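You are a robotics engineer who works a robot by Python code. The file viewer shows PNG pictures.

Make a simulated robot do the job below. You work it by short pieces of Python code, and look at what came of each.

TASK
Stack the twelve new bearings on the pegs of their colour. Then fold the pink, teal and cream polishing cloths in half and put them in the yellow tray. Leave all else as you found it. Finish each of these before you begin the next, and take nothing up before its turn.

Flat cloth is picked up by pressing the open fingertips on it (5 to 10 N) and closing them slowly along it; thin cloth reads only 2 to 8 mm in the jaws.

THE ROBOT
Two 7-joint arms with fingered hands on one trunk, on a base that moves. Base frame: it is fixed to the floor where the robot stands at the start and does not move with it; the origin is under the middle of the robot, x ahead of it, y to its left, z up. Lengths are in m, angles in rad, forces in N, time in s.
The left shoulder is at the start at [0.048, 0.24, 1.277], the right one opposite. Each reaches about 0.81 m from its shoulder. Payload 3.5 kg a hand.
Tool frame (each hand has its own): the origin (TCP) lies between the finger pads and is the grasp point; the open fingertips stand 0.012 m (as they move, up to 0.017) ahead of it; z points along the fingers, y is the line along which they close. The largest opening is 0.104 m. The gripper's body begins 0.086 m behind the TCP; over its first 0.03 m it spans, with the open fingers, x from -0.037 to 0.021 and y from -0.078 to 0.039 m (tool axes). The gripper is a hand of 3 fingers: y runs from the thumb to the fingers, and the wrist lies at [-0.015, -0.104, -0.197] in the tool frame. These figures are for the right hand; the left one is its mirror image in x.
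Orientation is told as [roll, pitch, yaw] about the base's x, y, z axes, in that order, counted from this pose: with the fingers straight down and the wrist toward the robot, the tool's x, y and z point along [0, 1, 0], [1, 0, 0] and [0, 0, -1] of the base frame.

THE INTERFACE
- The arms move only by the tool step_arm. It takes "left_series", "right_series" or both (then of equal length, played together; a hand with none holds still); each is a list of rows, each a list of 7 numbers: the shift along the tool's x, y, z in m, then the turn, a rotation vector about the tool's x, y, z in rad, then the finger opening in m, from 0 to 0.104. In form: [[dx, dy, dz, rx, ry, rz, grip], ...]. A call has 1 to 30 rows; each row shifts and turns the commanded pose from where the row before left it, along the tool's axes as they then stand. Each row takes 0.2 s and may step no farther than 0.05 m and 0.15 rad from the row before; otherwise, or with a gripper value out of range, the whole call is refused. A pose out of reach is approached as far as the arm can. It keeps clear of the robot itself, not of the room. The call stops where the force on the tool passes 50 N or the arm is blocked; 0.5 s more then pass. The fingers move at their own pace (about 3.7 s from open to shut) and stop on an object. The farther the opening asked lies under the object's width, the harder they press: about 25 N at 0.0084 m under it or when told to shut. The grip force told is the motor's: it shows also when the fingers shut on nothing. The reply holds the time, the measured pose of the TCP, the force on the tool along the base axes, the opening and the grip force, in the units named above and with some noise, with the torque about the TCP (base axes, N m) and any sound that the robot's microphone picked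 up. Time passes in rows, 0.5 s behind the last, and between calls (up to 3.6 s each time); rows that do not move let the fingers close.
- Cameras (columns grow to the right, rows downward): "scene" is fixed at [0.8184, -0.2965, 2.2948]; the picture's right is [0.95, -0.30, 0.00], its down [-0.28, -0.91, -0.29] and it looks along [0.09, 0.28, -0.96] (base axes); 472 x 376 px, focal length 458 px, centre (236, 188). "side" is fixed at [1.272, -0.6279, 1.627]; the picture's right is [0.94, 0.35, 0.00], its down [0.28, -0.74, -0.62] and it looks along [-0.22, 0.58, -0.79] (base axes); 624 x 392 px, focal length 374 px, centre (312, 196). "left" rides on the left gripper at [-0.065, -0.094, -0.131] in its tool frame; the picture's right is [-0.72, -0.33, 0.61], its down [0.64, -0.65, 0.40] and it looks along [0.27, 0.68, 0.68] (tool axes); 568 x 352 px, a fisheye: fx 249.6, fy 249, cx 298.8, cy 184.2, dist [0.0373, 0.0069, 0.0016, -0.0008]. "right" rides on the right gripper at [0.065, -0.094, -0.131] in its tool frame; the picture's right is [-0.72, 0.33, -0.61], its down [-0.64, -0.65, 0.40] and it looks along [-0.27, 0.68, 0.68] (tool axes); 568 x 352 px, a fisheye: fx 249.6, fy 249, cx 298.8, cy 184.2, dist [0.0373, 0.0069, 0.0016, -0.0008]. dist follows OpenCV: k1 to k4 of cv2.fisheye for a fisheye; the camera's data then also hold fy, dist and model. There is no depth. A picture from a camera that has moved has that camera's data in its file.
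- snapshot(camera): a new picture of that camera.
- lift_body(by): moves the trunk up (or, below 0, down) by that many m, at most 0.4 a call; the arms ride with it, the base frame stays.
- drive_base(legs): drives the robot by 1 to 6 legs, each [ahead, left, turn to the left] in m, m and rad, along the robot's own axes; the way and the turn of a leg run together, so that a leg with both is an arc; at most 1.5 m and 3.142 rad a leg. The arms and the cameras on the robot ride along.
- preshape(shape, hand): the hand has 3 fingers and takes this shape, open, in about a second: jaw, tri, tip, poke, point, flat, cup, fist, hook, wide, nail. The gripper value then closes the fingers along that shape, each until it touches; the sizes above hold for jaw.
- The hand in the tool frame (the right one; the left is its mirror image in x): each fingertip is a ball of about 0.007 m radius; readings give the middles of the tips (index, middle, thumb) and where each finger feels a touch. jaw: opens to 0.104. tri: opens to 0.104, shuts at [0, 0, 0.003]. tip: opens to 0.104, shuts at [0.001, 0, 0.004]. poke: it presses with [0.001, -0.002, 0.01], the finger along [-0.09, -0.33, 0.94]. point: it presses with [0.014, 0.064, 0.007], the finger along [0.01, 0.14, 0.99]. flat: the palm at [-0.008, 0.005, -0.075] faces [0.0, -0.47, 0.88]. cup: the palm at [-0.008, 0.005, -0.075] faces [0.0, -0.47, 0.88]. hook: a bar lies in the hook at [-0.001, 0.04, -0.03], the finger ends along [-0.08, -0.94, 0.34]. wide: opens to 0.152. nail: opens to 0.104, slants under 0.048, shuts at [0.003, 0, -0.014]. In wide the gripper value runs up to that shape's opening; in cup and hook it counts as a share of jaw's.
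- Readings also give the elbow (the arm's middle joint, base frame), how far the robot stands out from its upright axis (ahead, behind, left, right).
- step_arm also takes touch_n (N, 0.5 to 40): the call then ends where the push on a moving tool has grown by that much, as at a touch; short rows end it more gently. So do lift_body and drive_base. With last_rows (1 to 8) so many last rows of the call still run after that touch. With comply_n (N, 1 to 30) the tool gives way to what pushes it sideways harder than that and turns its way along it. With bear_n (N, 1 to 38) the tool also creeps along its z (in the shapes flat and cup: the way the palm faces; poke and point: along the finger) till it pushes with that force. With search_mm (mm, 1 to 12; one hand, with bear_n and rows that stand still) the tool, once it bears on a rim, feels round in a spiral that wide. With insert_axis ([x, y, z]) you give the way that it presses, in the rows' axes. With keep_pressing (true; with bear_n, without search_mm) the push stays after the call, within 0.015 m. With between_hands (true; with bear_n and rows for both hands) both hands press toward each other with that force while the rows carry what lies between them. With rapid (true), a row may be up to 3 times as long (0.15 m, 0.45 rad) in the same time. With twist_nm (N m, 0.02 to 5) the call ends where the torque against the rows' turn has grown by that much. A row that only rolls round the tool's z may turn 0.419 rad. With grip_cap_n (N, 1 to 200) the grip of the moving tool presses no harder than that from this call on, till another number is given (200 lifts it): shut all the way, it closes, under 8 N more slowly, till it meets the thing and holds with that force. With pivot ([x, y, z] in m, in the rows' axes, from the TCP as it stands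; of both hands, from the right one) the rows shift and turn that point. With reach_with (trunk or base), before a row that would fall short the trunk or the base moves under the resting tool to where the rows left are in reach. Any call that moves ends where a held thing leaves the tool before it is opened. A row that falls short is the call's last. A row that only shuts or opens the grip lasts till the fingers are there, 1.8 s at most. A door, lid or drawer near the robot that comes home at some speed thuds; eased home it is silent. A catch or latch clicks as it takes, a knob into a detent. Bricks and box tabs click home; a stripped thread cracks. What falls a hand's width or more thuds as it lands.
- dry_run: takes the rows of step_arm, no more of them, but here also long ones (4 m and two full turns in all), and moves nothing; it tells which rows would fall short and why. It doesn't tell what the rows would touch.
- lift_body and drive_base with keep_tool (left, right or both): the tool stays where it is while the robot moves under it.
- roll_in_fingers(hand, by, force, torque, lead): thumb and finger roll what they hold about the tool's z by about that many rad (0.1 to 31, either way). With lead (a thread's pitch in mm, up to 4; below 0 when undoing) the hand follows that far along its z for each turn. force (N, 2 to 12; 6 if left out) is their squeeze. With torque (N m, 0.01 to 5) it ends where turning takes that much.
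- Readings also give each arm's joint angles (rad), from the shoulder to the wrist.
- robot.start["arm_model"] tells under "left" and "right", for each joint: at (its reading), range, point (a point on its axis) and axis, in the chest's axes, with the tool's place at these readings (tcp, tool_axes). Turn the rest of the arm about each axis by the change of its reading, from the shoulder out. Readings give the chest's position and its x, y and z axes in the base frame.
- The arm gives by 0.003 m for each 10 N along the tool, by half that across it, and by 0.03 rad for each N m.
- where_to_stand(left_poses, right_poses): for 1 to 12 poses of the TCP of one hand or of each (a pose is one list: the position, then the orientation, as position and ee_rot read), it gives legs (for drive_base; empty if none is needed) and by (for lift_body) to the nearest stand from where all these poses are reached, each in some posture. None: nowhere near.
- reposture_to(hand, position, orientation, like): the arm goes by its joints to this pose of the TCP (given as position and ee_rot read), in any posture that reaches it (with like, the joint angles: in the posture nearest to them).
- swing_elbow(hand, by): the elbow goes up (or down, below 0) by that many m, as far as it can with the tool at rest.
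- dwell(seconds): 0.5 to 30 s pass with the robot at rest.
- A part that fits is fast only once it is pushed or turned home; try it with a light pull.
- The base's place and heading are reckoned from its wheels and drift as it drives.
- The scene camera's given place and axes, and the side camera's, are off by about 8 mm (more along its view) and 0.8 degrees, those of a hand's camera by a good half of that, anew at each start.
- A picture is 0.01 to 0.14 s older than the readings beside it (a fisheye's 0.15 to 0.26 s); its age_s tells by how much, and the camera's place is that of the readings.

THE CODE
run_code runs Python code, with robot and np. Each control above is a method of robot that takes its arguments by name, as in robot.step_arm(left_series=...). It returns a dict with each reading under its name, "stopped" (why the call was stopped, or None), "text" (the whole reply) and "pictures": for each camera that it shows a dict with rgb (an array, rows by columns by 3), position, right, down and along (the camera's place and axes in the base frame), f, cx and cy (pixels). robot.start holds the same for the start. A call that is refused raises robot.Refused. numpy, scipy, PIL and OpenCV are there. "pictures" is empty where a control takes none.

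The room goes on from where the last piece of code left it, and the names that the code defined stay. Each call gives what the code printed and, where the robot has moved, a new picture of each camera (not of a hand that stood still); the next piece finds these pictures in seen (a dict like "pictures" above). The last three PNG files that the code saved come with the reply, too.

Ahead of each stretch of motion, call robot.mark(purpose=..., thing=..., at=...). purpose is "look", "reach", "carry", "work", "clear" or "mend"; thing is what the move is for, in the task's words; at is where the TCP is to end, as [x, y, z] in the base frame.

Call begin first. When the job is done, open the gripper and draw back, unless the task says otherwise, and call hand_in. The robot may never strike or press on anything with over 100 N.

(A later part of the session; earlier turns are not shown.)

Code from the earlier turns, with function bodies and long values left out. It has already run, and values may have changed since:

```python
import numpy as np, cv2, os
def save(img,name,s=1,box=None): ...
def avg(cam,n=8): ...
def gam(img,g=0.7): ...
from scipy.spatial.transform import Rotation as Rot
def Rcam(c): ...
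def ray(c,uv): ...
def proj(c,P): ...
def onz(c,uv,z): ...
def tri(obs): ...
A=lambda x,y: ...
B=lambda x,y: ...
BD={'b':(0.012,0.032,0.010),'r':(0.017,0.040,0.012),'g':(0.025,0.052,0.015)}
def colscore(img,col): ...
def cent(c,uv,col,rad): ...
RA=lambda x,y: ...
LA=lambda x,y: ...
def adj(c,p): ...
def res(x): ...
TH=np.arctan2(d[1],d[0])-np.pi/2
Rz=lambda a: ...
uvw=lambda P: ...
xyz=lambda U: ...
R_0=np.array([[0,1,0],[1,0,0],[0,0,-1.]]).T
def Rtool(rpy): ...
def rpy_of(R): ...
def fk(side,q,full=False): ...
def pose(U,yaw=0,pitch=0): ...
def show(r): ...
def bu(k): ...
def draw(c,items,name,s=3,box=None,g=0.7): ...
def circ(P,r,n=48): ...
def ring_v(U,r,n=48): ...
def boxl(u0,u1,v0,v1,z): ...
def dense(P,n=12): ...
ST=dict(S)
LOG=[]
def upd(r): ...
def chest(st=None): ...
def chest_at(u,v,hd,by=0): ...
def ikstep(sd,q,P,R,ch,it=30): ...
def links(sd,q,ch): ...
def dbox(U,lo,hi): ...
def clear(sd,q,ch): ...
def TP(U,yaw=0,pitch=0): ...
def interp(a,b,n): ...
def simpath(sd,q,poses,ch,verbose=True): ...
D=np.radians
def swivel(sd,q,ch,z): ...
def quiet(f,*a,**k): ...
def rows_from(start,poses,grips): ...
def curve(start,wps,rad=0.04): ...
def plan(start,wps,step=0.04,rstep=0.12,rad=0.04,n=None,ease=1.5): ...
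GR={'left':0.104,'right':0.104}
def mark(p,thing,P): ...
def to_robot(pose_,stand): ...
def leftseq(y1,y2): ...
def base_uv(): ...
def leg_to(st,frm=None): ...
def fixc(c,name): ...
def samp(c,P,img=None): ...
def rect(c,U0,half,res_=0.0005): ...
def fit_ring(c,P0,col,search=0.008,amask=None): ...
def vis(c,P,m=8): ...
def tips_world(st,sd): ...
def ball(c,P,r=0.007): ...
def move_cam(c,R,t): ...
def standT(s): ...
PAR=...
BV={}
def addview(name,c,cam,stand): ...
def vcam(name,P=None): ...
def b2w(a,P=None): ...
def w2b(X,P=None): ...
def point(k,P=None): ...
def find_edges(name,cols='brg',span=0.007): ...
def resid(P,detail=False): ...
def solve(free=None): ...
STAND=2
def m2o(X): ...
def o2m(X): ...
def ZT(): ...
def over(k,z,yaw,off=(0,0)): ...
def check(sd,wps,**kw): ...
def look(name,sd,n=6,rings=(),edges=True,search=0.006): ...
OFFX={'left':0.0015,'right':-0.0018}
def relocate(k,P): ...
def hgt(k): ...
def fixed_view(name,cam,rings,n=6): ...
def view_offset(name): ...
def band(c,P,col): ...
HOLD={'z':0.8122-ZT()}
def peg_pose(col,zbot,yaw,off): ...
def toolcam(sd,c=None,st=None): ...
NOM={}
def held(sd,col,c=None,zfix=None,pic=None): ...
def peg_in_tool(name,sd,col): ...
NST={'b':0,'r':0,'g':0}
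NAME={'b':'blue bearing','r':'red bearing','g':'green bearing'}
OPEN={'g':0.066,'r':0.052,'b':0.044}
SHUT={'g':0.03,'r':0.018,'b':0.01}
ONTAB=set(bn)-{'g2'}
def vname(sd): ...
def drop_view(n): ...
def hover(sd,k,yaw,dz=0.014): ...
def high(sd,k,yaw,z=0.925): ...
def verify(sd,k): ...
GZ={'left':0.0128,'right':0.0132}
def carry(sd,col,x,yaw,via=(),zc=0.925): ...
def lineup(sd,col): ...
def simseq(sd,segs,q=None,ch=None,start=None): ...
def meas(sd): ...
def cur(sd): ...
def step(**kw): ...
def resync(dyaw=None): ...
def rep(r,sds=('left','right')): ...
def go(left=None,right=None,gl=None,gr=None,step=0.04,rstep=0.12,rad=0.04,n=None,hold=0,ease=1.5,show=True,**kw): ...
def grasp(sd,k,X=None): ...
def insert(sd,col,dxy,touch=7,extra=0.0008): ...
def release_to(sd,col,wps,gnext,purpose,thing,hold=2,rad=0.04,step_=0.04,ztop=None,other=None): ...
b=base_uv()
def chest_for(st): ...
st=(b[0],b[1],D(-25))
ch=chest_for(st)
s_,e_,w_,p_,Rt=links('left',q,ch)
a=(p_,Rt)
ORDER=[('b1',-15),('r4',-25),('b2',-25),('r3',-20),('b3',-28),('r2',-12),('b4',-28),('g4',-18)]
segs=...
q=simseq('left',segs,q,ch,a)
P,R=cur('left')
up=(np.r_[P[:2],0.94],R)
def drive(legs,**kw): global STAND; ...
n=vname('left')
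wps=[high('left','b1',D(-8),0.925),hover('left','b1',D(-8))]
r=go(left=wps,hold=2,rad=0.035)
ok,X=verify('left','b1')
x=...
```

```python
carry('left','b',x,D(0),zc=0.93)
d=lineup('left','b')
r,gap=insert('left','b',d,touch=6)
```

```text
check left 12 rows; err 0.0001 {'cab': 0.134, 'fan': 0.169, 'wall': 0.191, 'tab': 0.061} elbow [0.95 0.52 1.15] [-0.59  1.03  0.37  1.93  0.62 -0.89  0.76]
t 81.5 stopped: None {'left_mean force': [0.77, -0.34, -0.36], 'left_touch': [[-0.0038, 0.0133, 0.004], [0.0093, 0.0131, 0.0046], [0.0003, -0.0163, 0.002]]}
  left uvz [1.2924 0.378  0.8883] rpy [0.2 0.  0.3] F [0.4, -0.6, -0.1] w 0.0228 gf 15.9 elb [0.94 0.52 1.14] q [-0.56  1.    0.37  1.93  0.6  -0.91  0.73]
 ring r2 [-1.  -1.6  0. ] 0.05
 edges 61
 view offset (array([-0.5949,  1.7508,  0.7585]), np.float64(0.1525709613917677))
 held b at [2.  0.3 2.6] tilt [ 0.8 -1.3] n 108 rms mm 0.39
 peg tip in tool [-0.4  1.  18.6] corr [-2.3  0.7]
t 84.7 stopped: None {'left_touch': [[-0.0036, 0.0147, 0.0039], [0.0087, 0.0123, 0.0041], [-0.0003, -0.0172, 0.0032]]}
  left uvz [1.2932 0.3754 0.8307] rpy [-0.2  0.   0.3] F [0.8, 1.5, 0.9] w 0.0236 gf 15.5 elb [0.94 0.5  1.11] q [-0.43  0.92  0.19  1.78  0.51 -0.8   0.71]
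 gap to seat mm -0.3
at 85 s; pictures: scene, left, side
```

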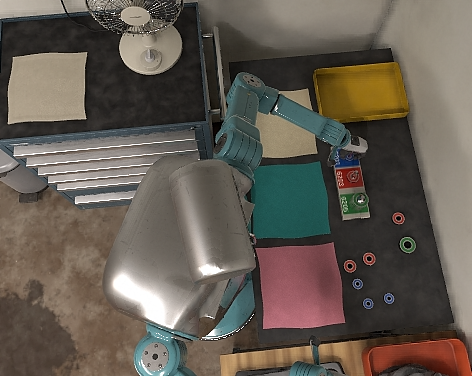

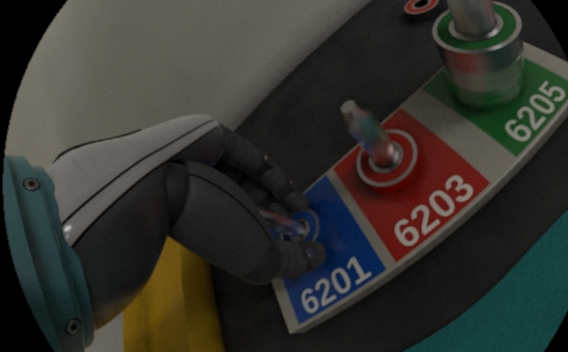

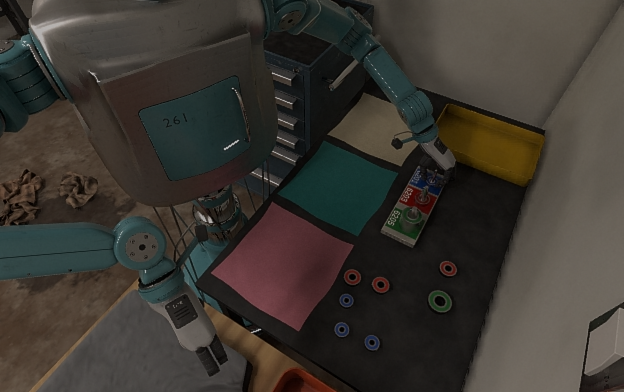

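```python
NST['b']=1
v3=[n for n in BV if BV[n]['stand']==3]; print(v3); drop_view(v3[0])
def refit_stand(): 
    vs=['v_'+n for n in BV if BV[n]['stand']==STAND]; solve(lambda k:k in vs or k=='s_%d'%STAND); print(' stand',PAR['s_%d'%STAND])
refit_stand()
def cycle(prev,k,yaw,pyaw=0):
    sd='left'; col=k[0]
    release_to(sd,prev,[high(sd,k,D(yaw),0.93),hover(sd,k,D(yaw))],OPEN[col]+0.002,'reach',NAME[col],rad=0.045)
    ok,X=verify(sd,k)
    assert ok
    x=grasp(sd,k,X); carry(sd,col,x,D(pyaw),zc=0.93); d=lineup(sd,col); r,gap=insert(sd,col,d,touch=6)
    assert abs(gap)<0.002
    NST[col]+=1; refit_stand()
cycle('b','b2',-25)
```

```text
['L17', 'L19']
 stand [ 0.007  -0.0049 -0.0022]
check left 17 rows; err 0.0001 {'cab': 0.108, 'fan': 0.17, 'wall': 0.19, 'tab': 0.053} elbow [1.06 0.27 1.02] [ 0.51  0.36 -0.83  1.66  0.08 -1.25  0.86]
t 89.8 stopped: None {'left_mean force': [0.61, -0.16, -0.04]}
  left uvz [ 1.2485 -0.0498  0.8363] rpy [  0.   -0.1 -25. ] F [0.4, -0.1, 0.5] w 0.0445 gf 0.1 elb [1.05 0.27 1.02] q [ 0.49  0.34 -0.81  1.67  0.07 -1.26  0.84]
 ring b2 [-0.5 -1.9  0. ] 0.04
 verify b2 True
t 92.4 stopped: None {'left_mean force': [0.99, -0.51, 0.41], 'left_touch': [[-0.0042, 0.0141, 0.0033], [0.0098, 0.0134, 0.004], [0.0014, -0.0146, 0.0035]]}
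  left uvz [ 1.2499 -0.0506  0.8122] rpy [ -0.1  -0.1 -25. ] F [0.7, -0.9, -0.1] w 0.0243 gf 11.4 elb [1.05 0.26 1.01] q [ 0.48  0.33 -0.81  1.59  0.04 -1.18  0.85]
 held b at [4.3 0.6 2.2] tilt [-0.4 -0.6] n 94 rms mm 0.32
check left 16 rows; err 0.0002 {'cab': 0.155, 'fan': 0.169, 'wall': 0.19, 'tab': 0.047} elbow [0.96 0.52 1.16] [-0.63  1.11  0.35  1.94  0.6  -0.85  0.86]
t 94.5 stopped: stopped in row 9 (left hand): the held thing left the tool; the commanded pose is now the measured one {'heard': 'thud'}
  left uvz [1.2644 0.092  0.9302] rpy [ -0.1   0.  -16.6] F [0.7, 0.1, 0.3] w 0.0133 gf 0.0 elb [1.05 0.38 1.06] q [ 0.35  0.72 -0.51  2.14  0.3  -1.49  0.86]
Traceback (most recent call last):
  File "code44", line 15, in <module>
    cycle('b','b2',-25)
    ~~~~~^^^^^^^^^^^^^^
  File "code44", line 12, in cycle
    x=grasp(sd,k,X); carry(sd,col,x,D(pyaw),zc=0.93); d=lineup(sd,col); r,gap=insert(sd,col,d,touch=6)
                     ~~~~~^^^^^^^^^^^^^^^^^^^^^^^^^^
  File "code34", line 18, in carry
    mark('carry',NAME[col],hv[0]); r=go(**{sd:wps},rad=0.04,step=0.037,ease=2.5,hold=2); assert r['stopped'] is None
                                                                                                ^^^^^^^^^^^^^^^^^^^^
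AssertionError
at 95 s; pictures: scene, left, side
```

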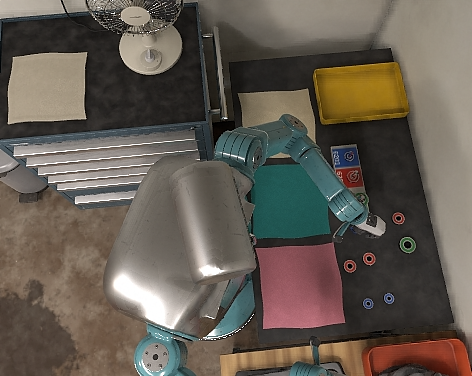

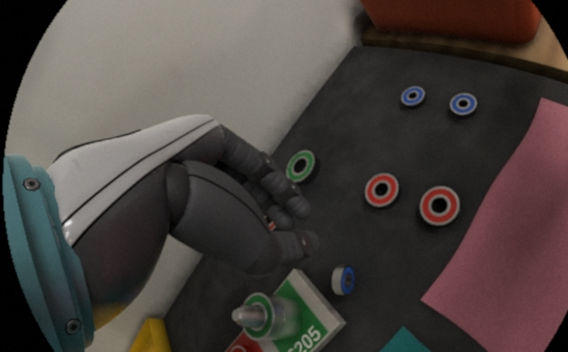

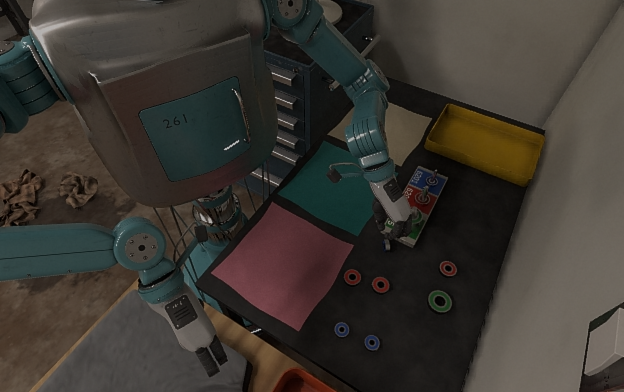

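```python
mark('mend','blue bearing',cur('left')[0])
r=upd(robot.dwell(seconds=1.0)); resync(); rep(r,['left'])
cl=avg('left',6); sdn=avg('side',6); scn=avg('scene',6)
save(gam(cl['rgb'],0.6),'a.png',4,(270,150,568,352))
save(gam(sdn['rgb'],0.6),'b.png',6,(320,190,470,360))
```

```text
t 95.6 stopped: None {'left_mean force': [0.28, -0.07, 0.23]}
  left uvz [1.2643 0.0926 0.9302] rpy [  0.    0.  -16.6] F [0.3, 0.2, 0.3] w 0.0103 gf 0.0 elb [1.06 0.38 1.06] q [ 0.35  0.72 -0.51  2.14  0.3  -1.49  0.86]
at 96 s; pictures: scene, left, side, a.png, b.png
```

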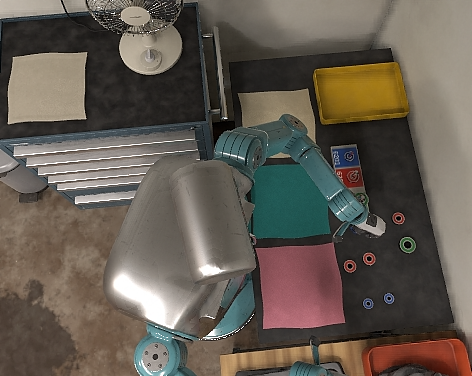

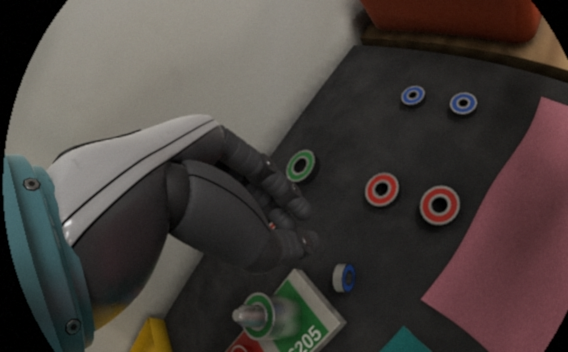

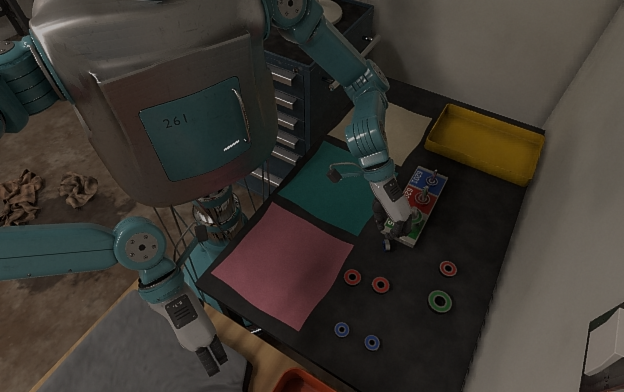

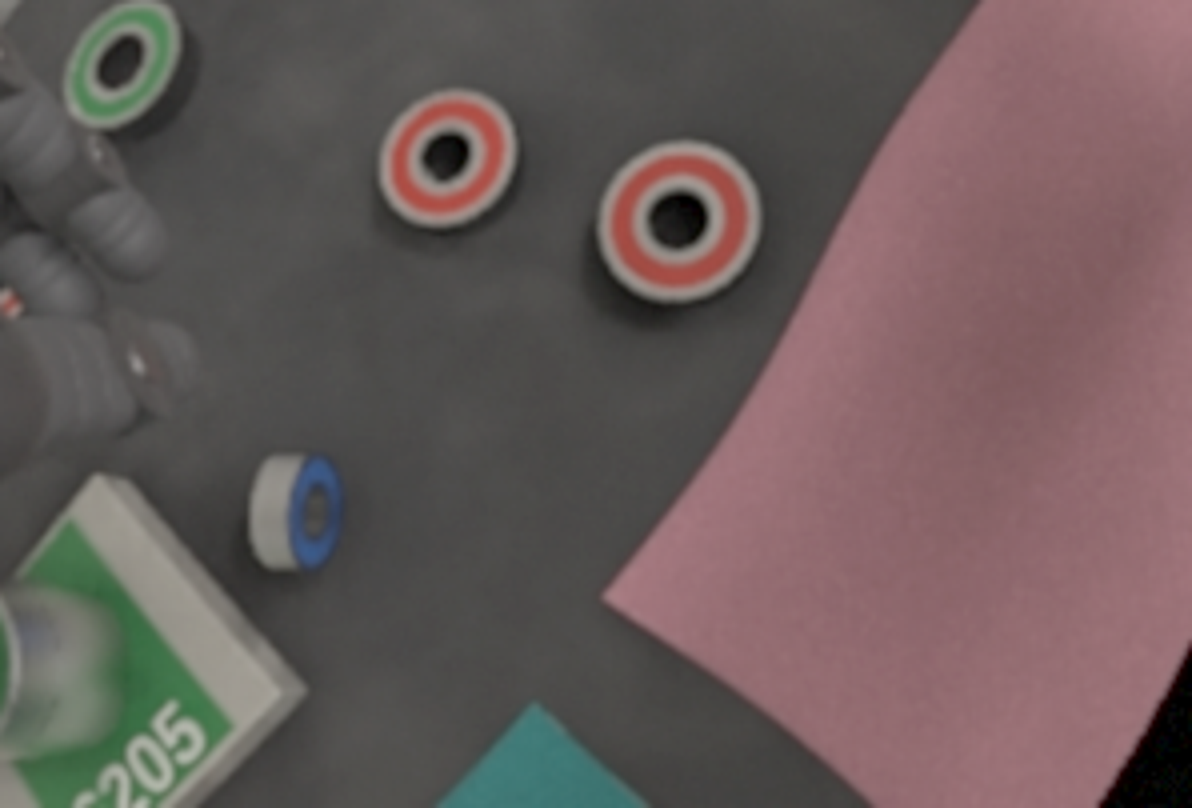

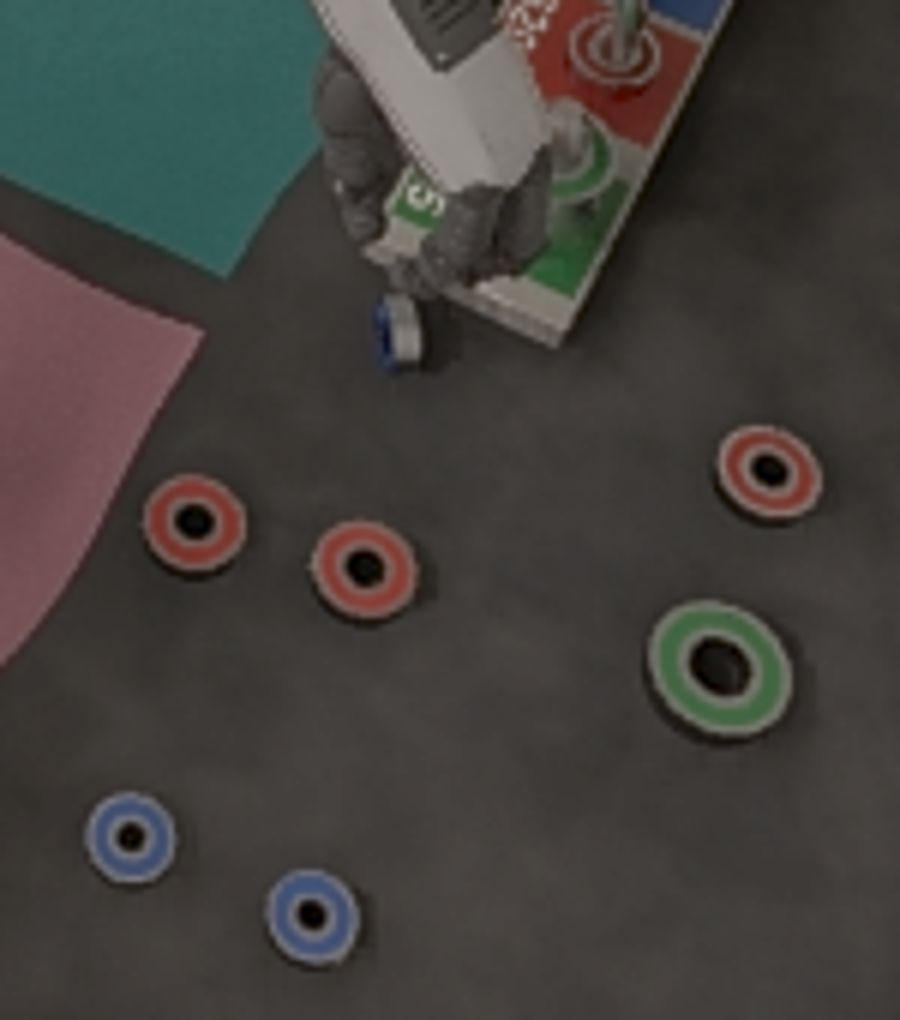

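```python
n=vname('left'); c=look(n,'left',rings=sorted(ONTAB)); print(view_offset(n)); refit_stand(); c=vcam(n)
sc=colscore(c['f32'],'b'); aa=np.linspace(0,2*np.pi,48,endpoint=False)
def vring(x,r,side=0):
    ax=np.array([np.cos(x[2]),np.sin(x[2]),0]); t=np.array([-ax[1],ax[0],0]); C=np.array([x[0],x[1],ZT()+0.016])+side*0.005*ax
    return xyz(C+r*(np.outer(np.cos(aa),t)+np.outer(np.sin(aa),[0,0,1])))
U=uvw(onz(c,(344,278),ZT()+0.016)); print(U)
from scipy.optimize import minimize
def sco(x): 
    x=x*[1e-3,1e-3,0.02]; return -(samp(c,vring(x,0.0111,-1),sc).mean()-0.5*samp(c,vring(x,0.016,-1),sc).mean()-0.5*samp(c,vring(x,0.006,-1),sc).mean())
best=min((minimize(sco,np.array([U[0]*1e3,U[1]*1e3,a/0.02]),method='Nelder-Mead',options={'initial_simplex':np.array([U[0]*1e3,U[1]*1e3,a/0.02])+np.r_[np.zeros((1,3)),np.eye(3)*2]}) for a in(0.2,0.5,0.8)),key=lambda s:s.fun)
xb=best.x*[1e-3,1e-3,0.02]; print(xb,np.degrees(xb[2]),best.fun)
its=[(vring(xb,0.016,-1),(255,255,0)),(vring(xb,0.016,1),(255,0,0))]
draw(c,its,'a.png',10,(310,245,380,310)); draw(adj(sdn,PAR['cam_side']),its,'b.png',14,(365,225,410,265))
for l in LOG[-12:]: print(l['clock'],l['left_grip_width'],l['left_gripper_force'],l['left_fingertips'])
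```

```text
ring b3 [ 0.1 -1.1  0. ] 0.03
 ring b4 [ 0.3 -1.2  0. ] 0.05
 ring g4 [ 0.6 -0.8  0. ] 0.06
 ring r2 [21.6 -3.5  0. ] 1.02
 ring r3 [ 0.2 -0.8  0. ] 0.02
 ring r4 [-0.  -0.9  0. ] 0.02
 edges 15
(array([ 0.306 ,  0.7064, -0.8171]), np.float64(0.20739256102535375))
 stand [ 0.0073 -0.0046 -0.0026]
[1.2779 0.1235 0.8159]
[1.2773 0.1227 0.635 ] 36.382907668802616 -32.94770261181982
71.5 0.0464 0.0 [[-0.0064, 0.0306, 0.0043], [0.0118, 0.0313, 0.0038], [-0.0005, -0.0325, 0.0037]]
72.9 0.0464 0.0 [[-0.0065, 0.0305, 0.004], [0.0113, 0.0301, 0.0043], [-0.0002, -0.0313, 0.0025]]
74.2 0.0464 0.1 [[-0.0065, 0.0305, 0.004], [0.0113, 0.0301, 0.0043], [-0.0002, -0.0313, 0.0025]]
75.8 0.0464 0.1 [[-0.0065, 0.0305, 0.004], [0.0113, 0.0301, 0.0043], [-0.0002, -0.0313, 0.0025]]
78.4 0.0228 15.6 [[-0.0067, 0.0184, 0.0044], [0.0109, 0.0168, 0.0044], [-0.0004, -0.0209, 0.0036]]
81.5 0.0228 15.9 [[-0.0067, 0.0184, 0.0044], [0.0114, 0.0182, 0.0037], [0.0014, -0.022, 0.0033]]
84.7 0.0236 15.5 [[-0.0067, 0.0184, 0.0044], [0.0114, 0.0182, 0.0037], [-0.0007, -0.0212, 0.0031]]
85.9 0.0384 0.0 [[-0.0063, 0.0267, 0.0038], [0.0117, 0.0265, 0.0048], [0.0002, -0.0277, 0.0028]]
89.8 0.0445 0.1 [[-0.0059, 0.0308, 0.0044], [0.0112, 0.03, 0.0039], [-0.0008, -0.0309, 0.0033]]
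92.4 0.0243 11.4 [[-0.0061, 0.0167, 0.0036], [0.0107, 0.0185, 0.004], [0.0001, -0.0198, 0.0036]]
94.5 0.0133 0.0 [[-0.0064, 0.0109, 0.003], [0.0111, 0.0147, 0.0041], [0.0002, -0.0112, 0.0014]]
95.6 0.0103 0.0 [[-0.0063, 0.0117, 0.0037], [0.0109, 0.0122, 0.0032], [-0.0001, -0.0129, 0.0034]]
at 96 s; pictures: a.png, b.png
```

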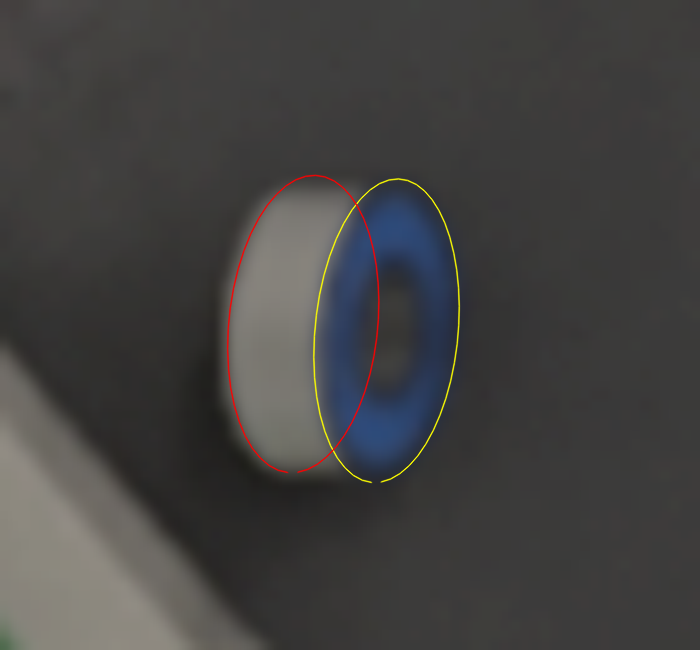

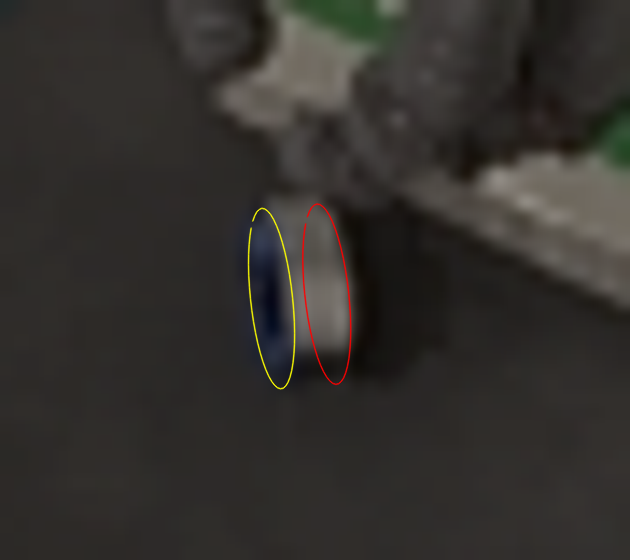

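```python
YB=xb[2]; axv=np.array([np.cos(YB),np.sin(YB),0])
def tip_pose(s,z,xb=xb):
    R=Rz(TH+xb[2])@R_0; C=m2o(xyz([xb[0],xb[1],z])); return C+R@np.array([-0.0025,s,0]),R
h=tip_pose(-0.016,0.858); a1=tip_pose(-0.016,0.90)
check('left',[a1,h,tip_pose(-0.016,0.829),tip_pose(-0.033,0.829)])
mark('mend','blue bearing',h[0])
r=go(left=[a1,h],gl=0.046,hold=2,rstep=0.13)
c=look(vname('left'),'left',rings=sorted(ONTAB)); sc=colscore(c['f32'],'b')
x0=xb/[1e-3,1e-3,0.02]; best=minimize(sco,x0,method='Nelder-Mead',options={'initial_simplex':x0+np.r_[np.zeros((1,3)),np.eye(3)*2]}); xb2=best.x*[1e-3,1e-3,0.02]; print(xb2,best.fun,r['left_fingertips'])
draw(c,[(vring(xb2,0.016,-1),(255,255,0)),(vring(xb2,0.016,1),(255,0,0))],'a.png',6,(250,160,410,320))
```

```text
check left 12 rows; err 0.0001 {'cab': 0.183, 'fan': 0.337, 'wall': 0.22, 'tab': 0.028} elbow [1.01 0.29 1.  ] [ 0.28  0.34 -0.58  1.79 -0.25 -1.81  1.56]
t 98.1 stopped: None {'left_mean force': [0.63, -0.51, 0.05]}
  left uvz [1.2576 0.1142 0.8579] rpy [ 0.1  0.  36.4] F [0.6, -0.4, 0.3] w 0.0448 gf 0.1 elb [1.02 0.3  1.  ] q [ 0.31  0.37 -0.54  1.86 -0.22 -1.87  1.5 ]
 ring g4 [ 0.8 -0.4  0. ] 0.04
 ring r2 [ 0.8 -0.5  0. ] 0.06
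 ring r3 [ 0.6 -0.3  0. ] 0.01
 ring r4 [ 0.5 -0.4  0. ] 0.02
 edges 2
[1.278  0.1228 0.6464] -40.970998133250944 [[-0.0066, 0.0306, 0.0038], [0.0104, 0.0293, 0.0036], [-0.0005, -0.0292, 0.0039]]
at 98 s; pictures: scene, left, side, a.png
```

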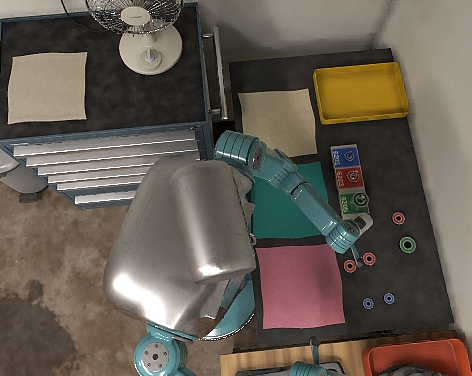

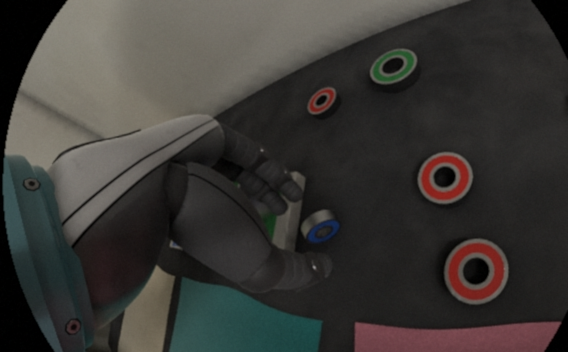

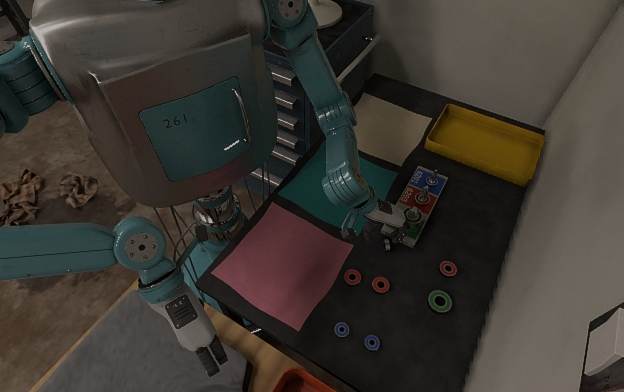

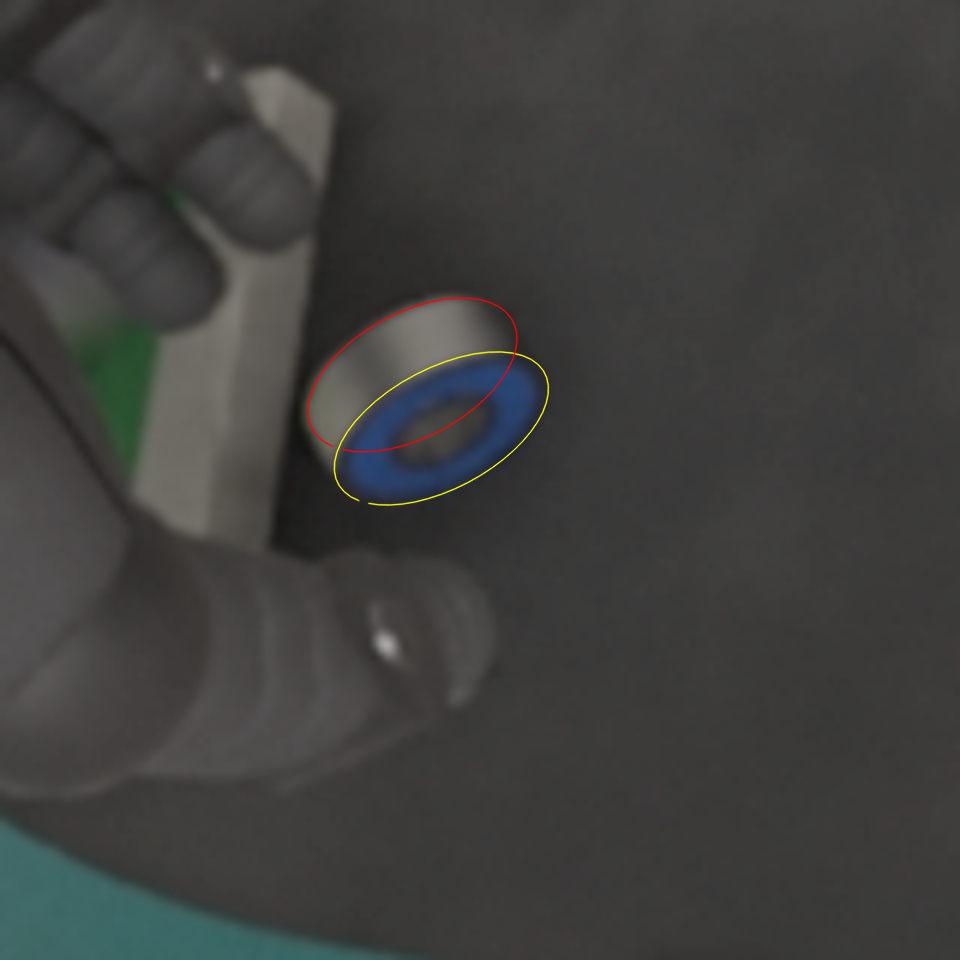

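```python
ps=[tip_pose(-0.013,z,xb2) for z in(0.848,0.837,0.8305)]+[tip_pose(s,0.830,xb2) for s in(-0.018,-0.022,-0.026,-0.030,-0.033)]
ps+=[ps[-1]]*2
mark('mend','blue bearing',ps[-1][0])
r=step(left_series=rows_from(cur('left'),ps,[0.046]*len(ps))); rep(r,['left'])
n=vname('left'); c=look(n,'left',rings=sorted(ONTAB))
draw(c,[],'a.png',6,(250,160,410,320))
```

```text
t 100.2 stopped: None {'left_mean force': [0.59, -0.03, 0.04]}
  left uvz [1.2459 0.1042 0.8298] rpy [ 0.1  0.  37. ] F [0.9, -0.1, -0.4] w 0.0448 gf 0.0 elb [1.01 0.29 1.  ] q [ 0.28  0.33 -0.57  1.79 -0.27 -1.81  1.55]
 ring g4 [ 1.3 -0.4  0. ] 0.06
 ring r2 [ 1.4 -0.3  0. ] 0.08
 ring r3 [ 1.2 -0.4  0. ] 0.02
 ring r4 [ 1.1 -0.5  0. ] 0.01
 edges 0
at 100 s; pictures: scene, left, side, a.png
```

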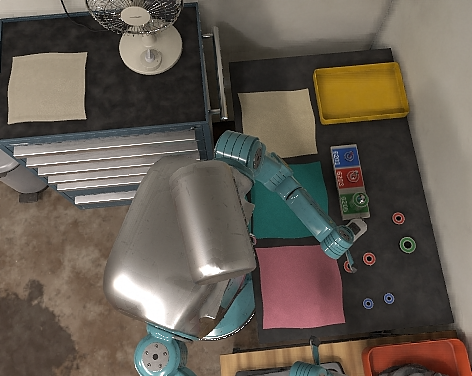

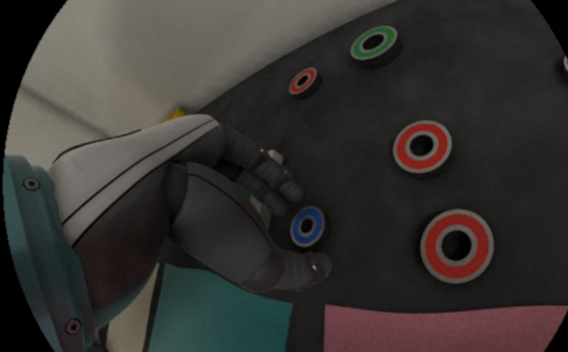

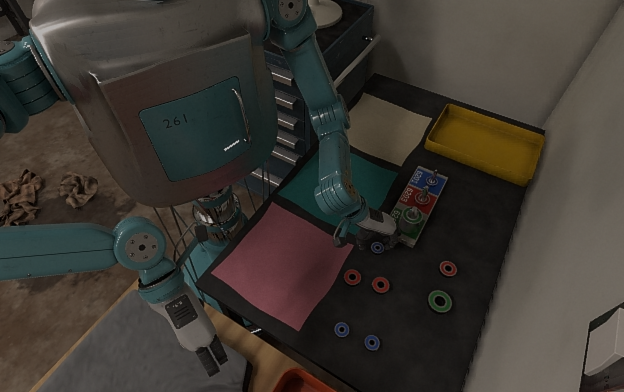

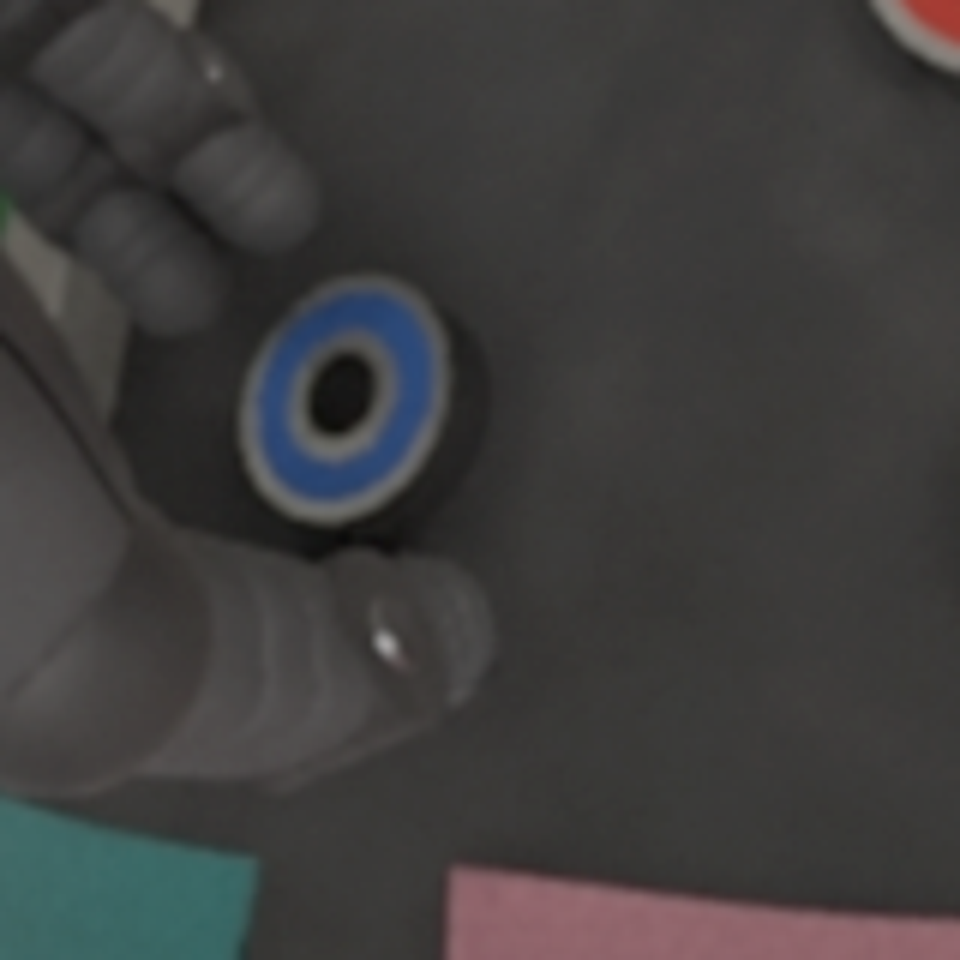

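```python
TILT=[D(-2.0)]
def RT(): return Rot.from_rotvec([TILT[0],0,0]).as_matrix()
def over(k,z,yaw,off=(0,0)):
    R=Rz(TH+yaw)@R_0; X=m2o(point(k)); P=np.r_[X[:2],z]-R@np.r_[off,0]; return P,R@RT()
def toolcam(sd,c=None,st=None):
    c=c or avg(sd,4); q=dict(c); q['position']=NOM[sd][0]; q['right'],q['down'],q['along']=NOM[sd][1].T
    return move_cam(adj(q,PAR['cam_'+sd]),RT(),np.zeros(3))
def insert(sd,col,dxy,touch=7,extra=0.0006):
    P,R=cur(sd); zs=PAR['board'][3]+NST[col]*BD[col][2]+HOLD['z']-extra
    Rv=Rz(rpy_of(R)[2])@R_0; P1=P+Rv@np.r_[dxy,0]; P1[2]=P[2]-0.003; P2=np.r_[P1[:2],zs]
    n=max(1,int(np.ceil((P1[2]-zs-0.004)/0.005))); zz=list(np.linspace(P1[2],zs+0.004,n+1))+[zs+0.0015,zs]
    mark('carry',NAME[col],P2)
    r=step(**{sd+'_series':rows_from((P,R),[(np.r_[P1[:2],z],Rv@RT()) for z in zz],[GR[sd]]*len(zz))},touch_n=touch); rep(r,[sd])
    gap=cur(sd)[0][2]-zs-extra; print(' gap to seat mm',round(gap*1e3,1)); return r,gap
def grasp(sd,k,X=None,purpose='reach',cap=11):
    col=k[0]; P,R=cur(sd); yaw=rpy_of(R)[2]-TH; t=over(k,ZT()+GZ[sd],yaw,(OFFX[sd],0))
    if X is not None: t=(t[0]+np.r_[(X-point(k))[:2],0],t[1])
    h=P[2]-t[0][2]; ps=[(np.r_[t[0][:2],t[0][2]+dz],t[1]) for dz in(0.8*h,0.4*h,0.15*h,0.03*h,0)]+[t]*5
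    gs=[GR[sd]]*5+[SHUT[col]]*5
    mark(purpose,NAME[col],t[0])
    r=step(**{sd+'_series':rows_from((P,R),ps,gs)},grip_cap_n=cap); rep(r,[sd]); print(' tips',r[sd+'_fingertips'])
    HOLD['z']=cur(sd)[0][2]-ZT(); assert r['stopped'] is None
    assert BD[col][1]-0.014<r[sd+'_grip_width']<BD[col][1] and r[sd+'_gripper_force']>5,'no grip'
    ONTAB.discard(k); return held(sd,col)
refit_stand(); c=vcam(n)
P,q,_=fit_ring(c,onz(c,(307.5,226.5),ZT()+0.01),'b'); print(uvw(P),q); 
Xo=P-np.array(view_offset(n)[0])@Rz(TH).T*0
relocate('b2',P)
GZ['left']=0.0106; OFFX['left']=0.0015
x=grasp('left','b2',None,'mend')
```

```text
stand [ 0.0068 -0.0043 -0.0028]
[1.2602 0.1108 0.8099] 0.04859783914541648
t 103.1 stopped: None {'left_mean force': [-1.75, -0.84, 5.0], 'left_touch': [[-0.0029, 0.0115, 0.0043], [0.0085, 0.011, 0.0046], [-0.0011, -0.0202, 0.0058]]}
  left uvz [1.2536 0.1117 0.8126] rpy [-0.4 -1.5 36.7] F [-1.6, -0.6, 4.8] w 0.022 gf 10.8 elb [1.01 0.3  1.  ] q [ 0.28  0.35 -0.59  1.73 -0.27 -1.74  1.59]
 tips [[-0.0058, 0.0154, 0.0041], [0.0106, 0.016, 0.0041], [-0.0006, -0.0235, 0.0029]]
 held b at [ 2.7 -2.5  2.7] tilt [-1.   0.3] n 102 rms mm 0.34
at 103 s; pictures: scene, left, side
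```

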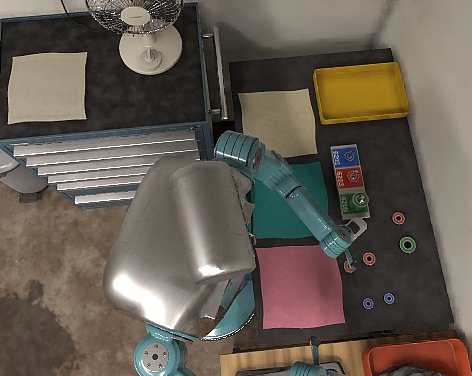

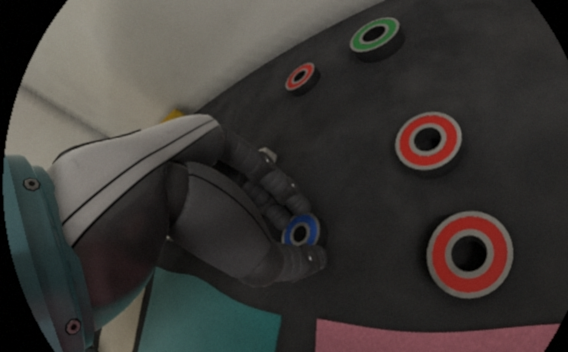

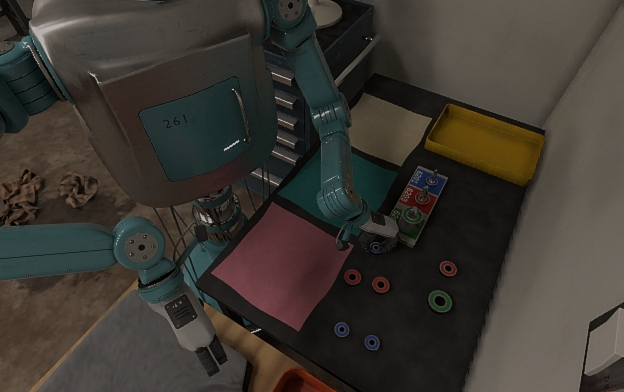

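```python
def carry(sd,col,x,yaw,via=(),zc=0.925,step_=0.033):
    P,R=cur(sd); zt=PAR['pegz']['brg'.index(col)]
    hv=peg_pose(col,zt+0.006,yaw,x[:2]); top=(np.r_[hv[0][:2],max(zc,hv[0][2]+0.018)],hv[1])
    wps=[(np.r_[P[:2],zc],R)]+list(via)+[top,hv]
    w,e=check(sd,wps); assert e<0.002 and min(w.values())>0.015,(w,e)
    mark('carry',NAME[col],hv[0]); r=go(**{sd:wps},rad=0.04,step=step_,ease=3,hold=2); assert r['stopped'] is None
    return r
carry('left','b',x,D(0),zc=0.93)
d=lineup('left','b')
r,gap=insert('left','b',d,touch=6)
```

```text
check left 12 rows; err 0.0090 {'cab': 0.103, 'fan': 0.176, 'wall': 0.187, 'tab': 0.029} elbow [0.93 0.51 1.12] [-0.53  0.94  0.38  1.94  0.57 -0.92  0.68]
Traceback (most recent call last):
  File "code50", line 9, in <module>
    carry('left','b',x,D(0),zc=0.93)
    ~~~~~^^^^^^^^^^^^^^^^^^^^^^^^^^^
  File "code50", line 6, in carry
    w,e=check(sd,wps); assert e<0.002 and min(w.values())>0.015,(w,e)
                              ^^^^^^^^^^^^^^^^^^^^^^^^^^^^^^^^^
AssertionError: ({'cab': 0.103, 'fan': 0.176, 'wall': 0.187, 'tab': 0.029}, np.float64(0.008979989179933676))
at 103 s; pictures: none, as the robot has not moved
```

```python
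def carry(sd,col,x,yaw,via=(),zc=0.925,step_=0.033,yaw_up=None):
    P,R=cur(sd); zt=PAR['pegz']['brg'.index(col)]
    hv=peg_pose(col,zt+0.006,yaw,x[:2]); top=(np.r_[hv[0][:2],max(zc,hv[0][2]+0.018)],hv[1])
    wps=[(np.r_[P[:2],zc],R)]+list(via)+[top,hv]
    if yaw_up is not None: wps=[(P+[0,0,0.02],R),(np.r_[P[:2],zc],Rz(TH+yaw_up)@R_0@RT())]+wps[1:]
    w,e=check(sd,wps); assert e<0.002 and min(w.values())>0.015,(w,e)
    mark('carry',NAME[col],hv[0]); r=go(**{sd:wps},rad=0.04,step=step_,ease=3,hold=2); assert r['stopped'] is None
    return r
carry('left','b',x,D(0),zc=0.93,yaw_up=D(15))
d=lineup('left','b')
r,gap=insert('left','b',d,touch=6)
```

```text
check left 13 rows; err 0.0001 {'cab': 0.137, 'fan': 0.167, 'wall': 0.187, 'tab': 0.029} elbow [0.95 0.52 1.16] [-0.64  1.1   0.35  1.94  0.55 -0.82  0.88]
t 107.1 stopped: None {'left_mean force': [0.28, -0.01, 0.05], 'left_touch': [[-0.0037, 0.0123, 0.0037], [0.0079, 0.0114, 0.0037], [-0.001, -0.0176, 0.0026]]}
  left uvz [1.2971 0.3756 0.8864] rpy [-0.1 -2.1 -0.2] F [-0.1, -0.4, 0.2] w 0.0205 gf 11.2 elb [0.95 0.52 1.15] q [-0.61  1.07  0.35  1.93  0.56 -0.82  0.84]
 ring r2 [-0.7  0.5  0. ] 0.05
 edges 59
 view offset (array([ 0.5386, -0.7738, -0.1468]), np.float64(0.13838594681564098))
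 held b at [ 1.8 -2.   2.7] tilt [-0.9  0.3] n 100 rms mm 0.37
 peg tip in tool [ 2.1 -3.8 15.9] corr [ 0.3 -1.9]
t 109.7 stopped: None {'left_touch': [[-0.0028, 0.011, 0.0037], [0.0097, 0.0122, 0.0042], [0.0009, -0.0181, 0.0035]]}
  left uvz [1.295  0.3754 0.8406] rpy [-0.2 -2.1 -0.2] F [0.0, 0.6, 1.2] w 0.0217 gf 11.5 elb [0.95 0.51 1.13] q [-0.5   1.    0.19  1.82  0.47 -0.74  0.83]
 gap to seat mm -0.5
at 110 s; pictures: scene, left, side
```

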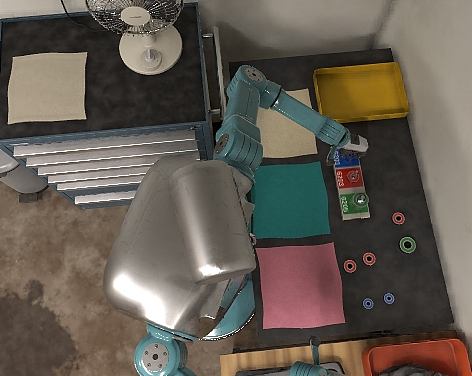

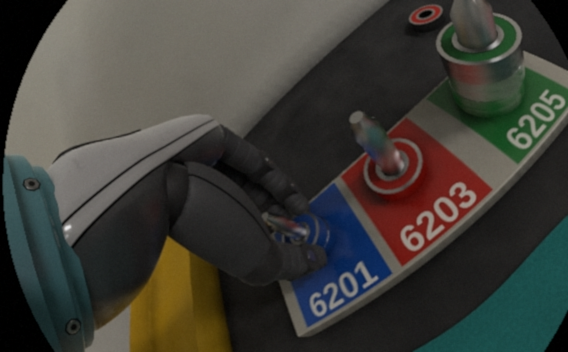

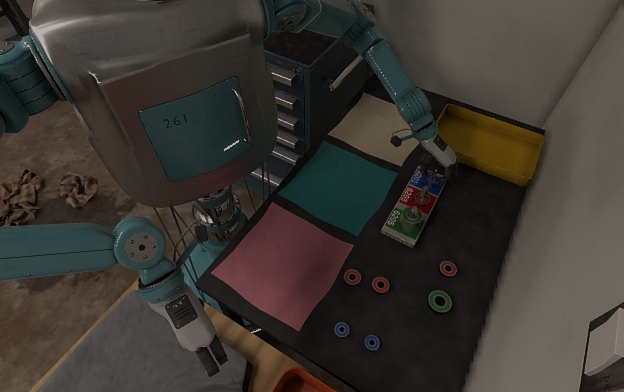

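```python
NST['b']=2; refit_stand(); TILT[0]=0.0; GZ['left']=0.0117; OFFX['left']=0.002
def cycle(prev,k,yaw,pyaw=0,cap=11):
    sd='left'; col=k[0]
    release_to(sd,prev,[high(sd,k,D(yaw),0.93),hover(sd,k,D(yaw))],OPEN[col]+0.002,'reach',NAME[col],rad=0.045)
    ok,X=verify(sd,k)
    assert ok
    x=grasp(sd,k,point(k)+0.3*(X-point(k)),cap=cap); carry(sd,col,x,D(pyaw),zc=0.93); d=lineup(sd,col); r,gap=insert(sd,col,d,touch=6)
    assert abs(gap)<0.002
    NST[col]+=1; refit_stand()
cycle('b','b3',-28)
```

```text
stand [ 0.0069 -0.0044 -0.0027]
check left 18 rows; err 0.0001 {'cab': 0.125, 'fan': 0.165, 'wall': 0.188, 'tab': 0.069} elbow [1.08 0.21 1.04] [ 0.68  0.2  -0.9   1.38  0.12 -1.17  0.82]
t 115.0 stopped: None {'left_mean force': [0.69, -0.19, 0.36]}
  left uvz [ 1.2729 -0.1132  0.8361] rpy [ -0.1   0.1 -27.9] F [0.4, -0.4, 0.5] w 0.0445 gf 0.1 elb [1.07 0.21 1.04] q [ 0.66  0.19 -0.86  1.38  0.1  -1.17  0.8 ]
 ring b3 [-0.2 -0.5  0. ] 0.05
 verify b3 True
t 117.8 stopped: None {'left_mean force': [0.65, 0.04, 0.81], 'left_touch': [[-0.0053, 0.0156, 0.0051], [0.0085, 0.0141, 0.0038], [0.001, -0.0153, 0.003]]}
  left uvz [ 1.2721 -0.1139  0.8126] rpy [ -0.1   0.1 -27.9] F [0.5, 0.3, 1.0] w 0.0239 gf 7.8 elb [1.07 0.2  1.03] q [ 0.64  0.17 -0.87  1.3   0.08 -1.1   0.81]
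 tips [[-0.0053, 0.0193, 0.0038], [0.011, 0.0193, 0.0046], [0.0001, -0.0215, 0.0027]]
 held b at [2.4 0.8 2.7] tilt [-1.2 -0.6] n 106 rms mm 0.39
check left 18 rows; err 0.0001 {'cab': 0.165, 'fan': 0.168, 'wall': 0.19, 'tab': 0.064} elbow [0.96 0.53 1.17] [-0.67  1.15  0.35  1.94  0.6  -0.82  0.9 ]
t 122.7 stopped: None {'left_mean force': [0.64, 0.08, -0.01], 'left_touch': [[-0.0032, 0.0158, 0.0039], [0.0096, 0.0141, 0.0042], [0.0017, -0.0166, 0.0037]]}
  left uvz [1.2937 0.3751 0.888 ] rpy [ 0.2  0.2 -0.1] F [0.3, 0.0, 0.2] w 0.0247 gf 7.9 elb [0.96 0.53 1.17] q [-0.66  1.14  0.35  1.93  0.6  -0.83  0.89]
 ring r2 [ 0.4 -0.3  0. ] 0.05
 edges 61
 view offset (array([-0.1979, -0.1174, -0.1606]), np.float64(0.12490155877818669))
 held b at [3.6 0.5 2.6] tilt [-0.5 -0.4] n 102 rms mm 0.36
 peg tip in tool [ 2.2  0.2 17.5] corr [-1.3 -0.3]
t 125.1 stopped: None {'left_touch': [[-0.0026, 0.0137, 0.0042], [0.009, 0.0141, 0.004], [0.0018, -0.0161, 0.003]]}
  left uvz [1.2933 0.3739 0.85  ] rpy [-0.1  0.  -0.1] F [0.3, 0.3, 0.5] w 0.0255 gf 7.7 elb [0.96 0.52 1.15] q [-0.53  1.09  0.17  1.84  0.52 -0.76  0.9 ]
 gap to seat mm -1.1
 stand [ 0.0069 -0.0045 -0.0027]
at 125 s; pictures: scene, left, side
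```

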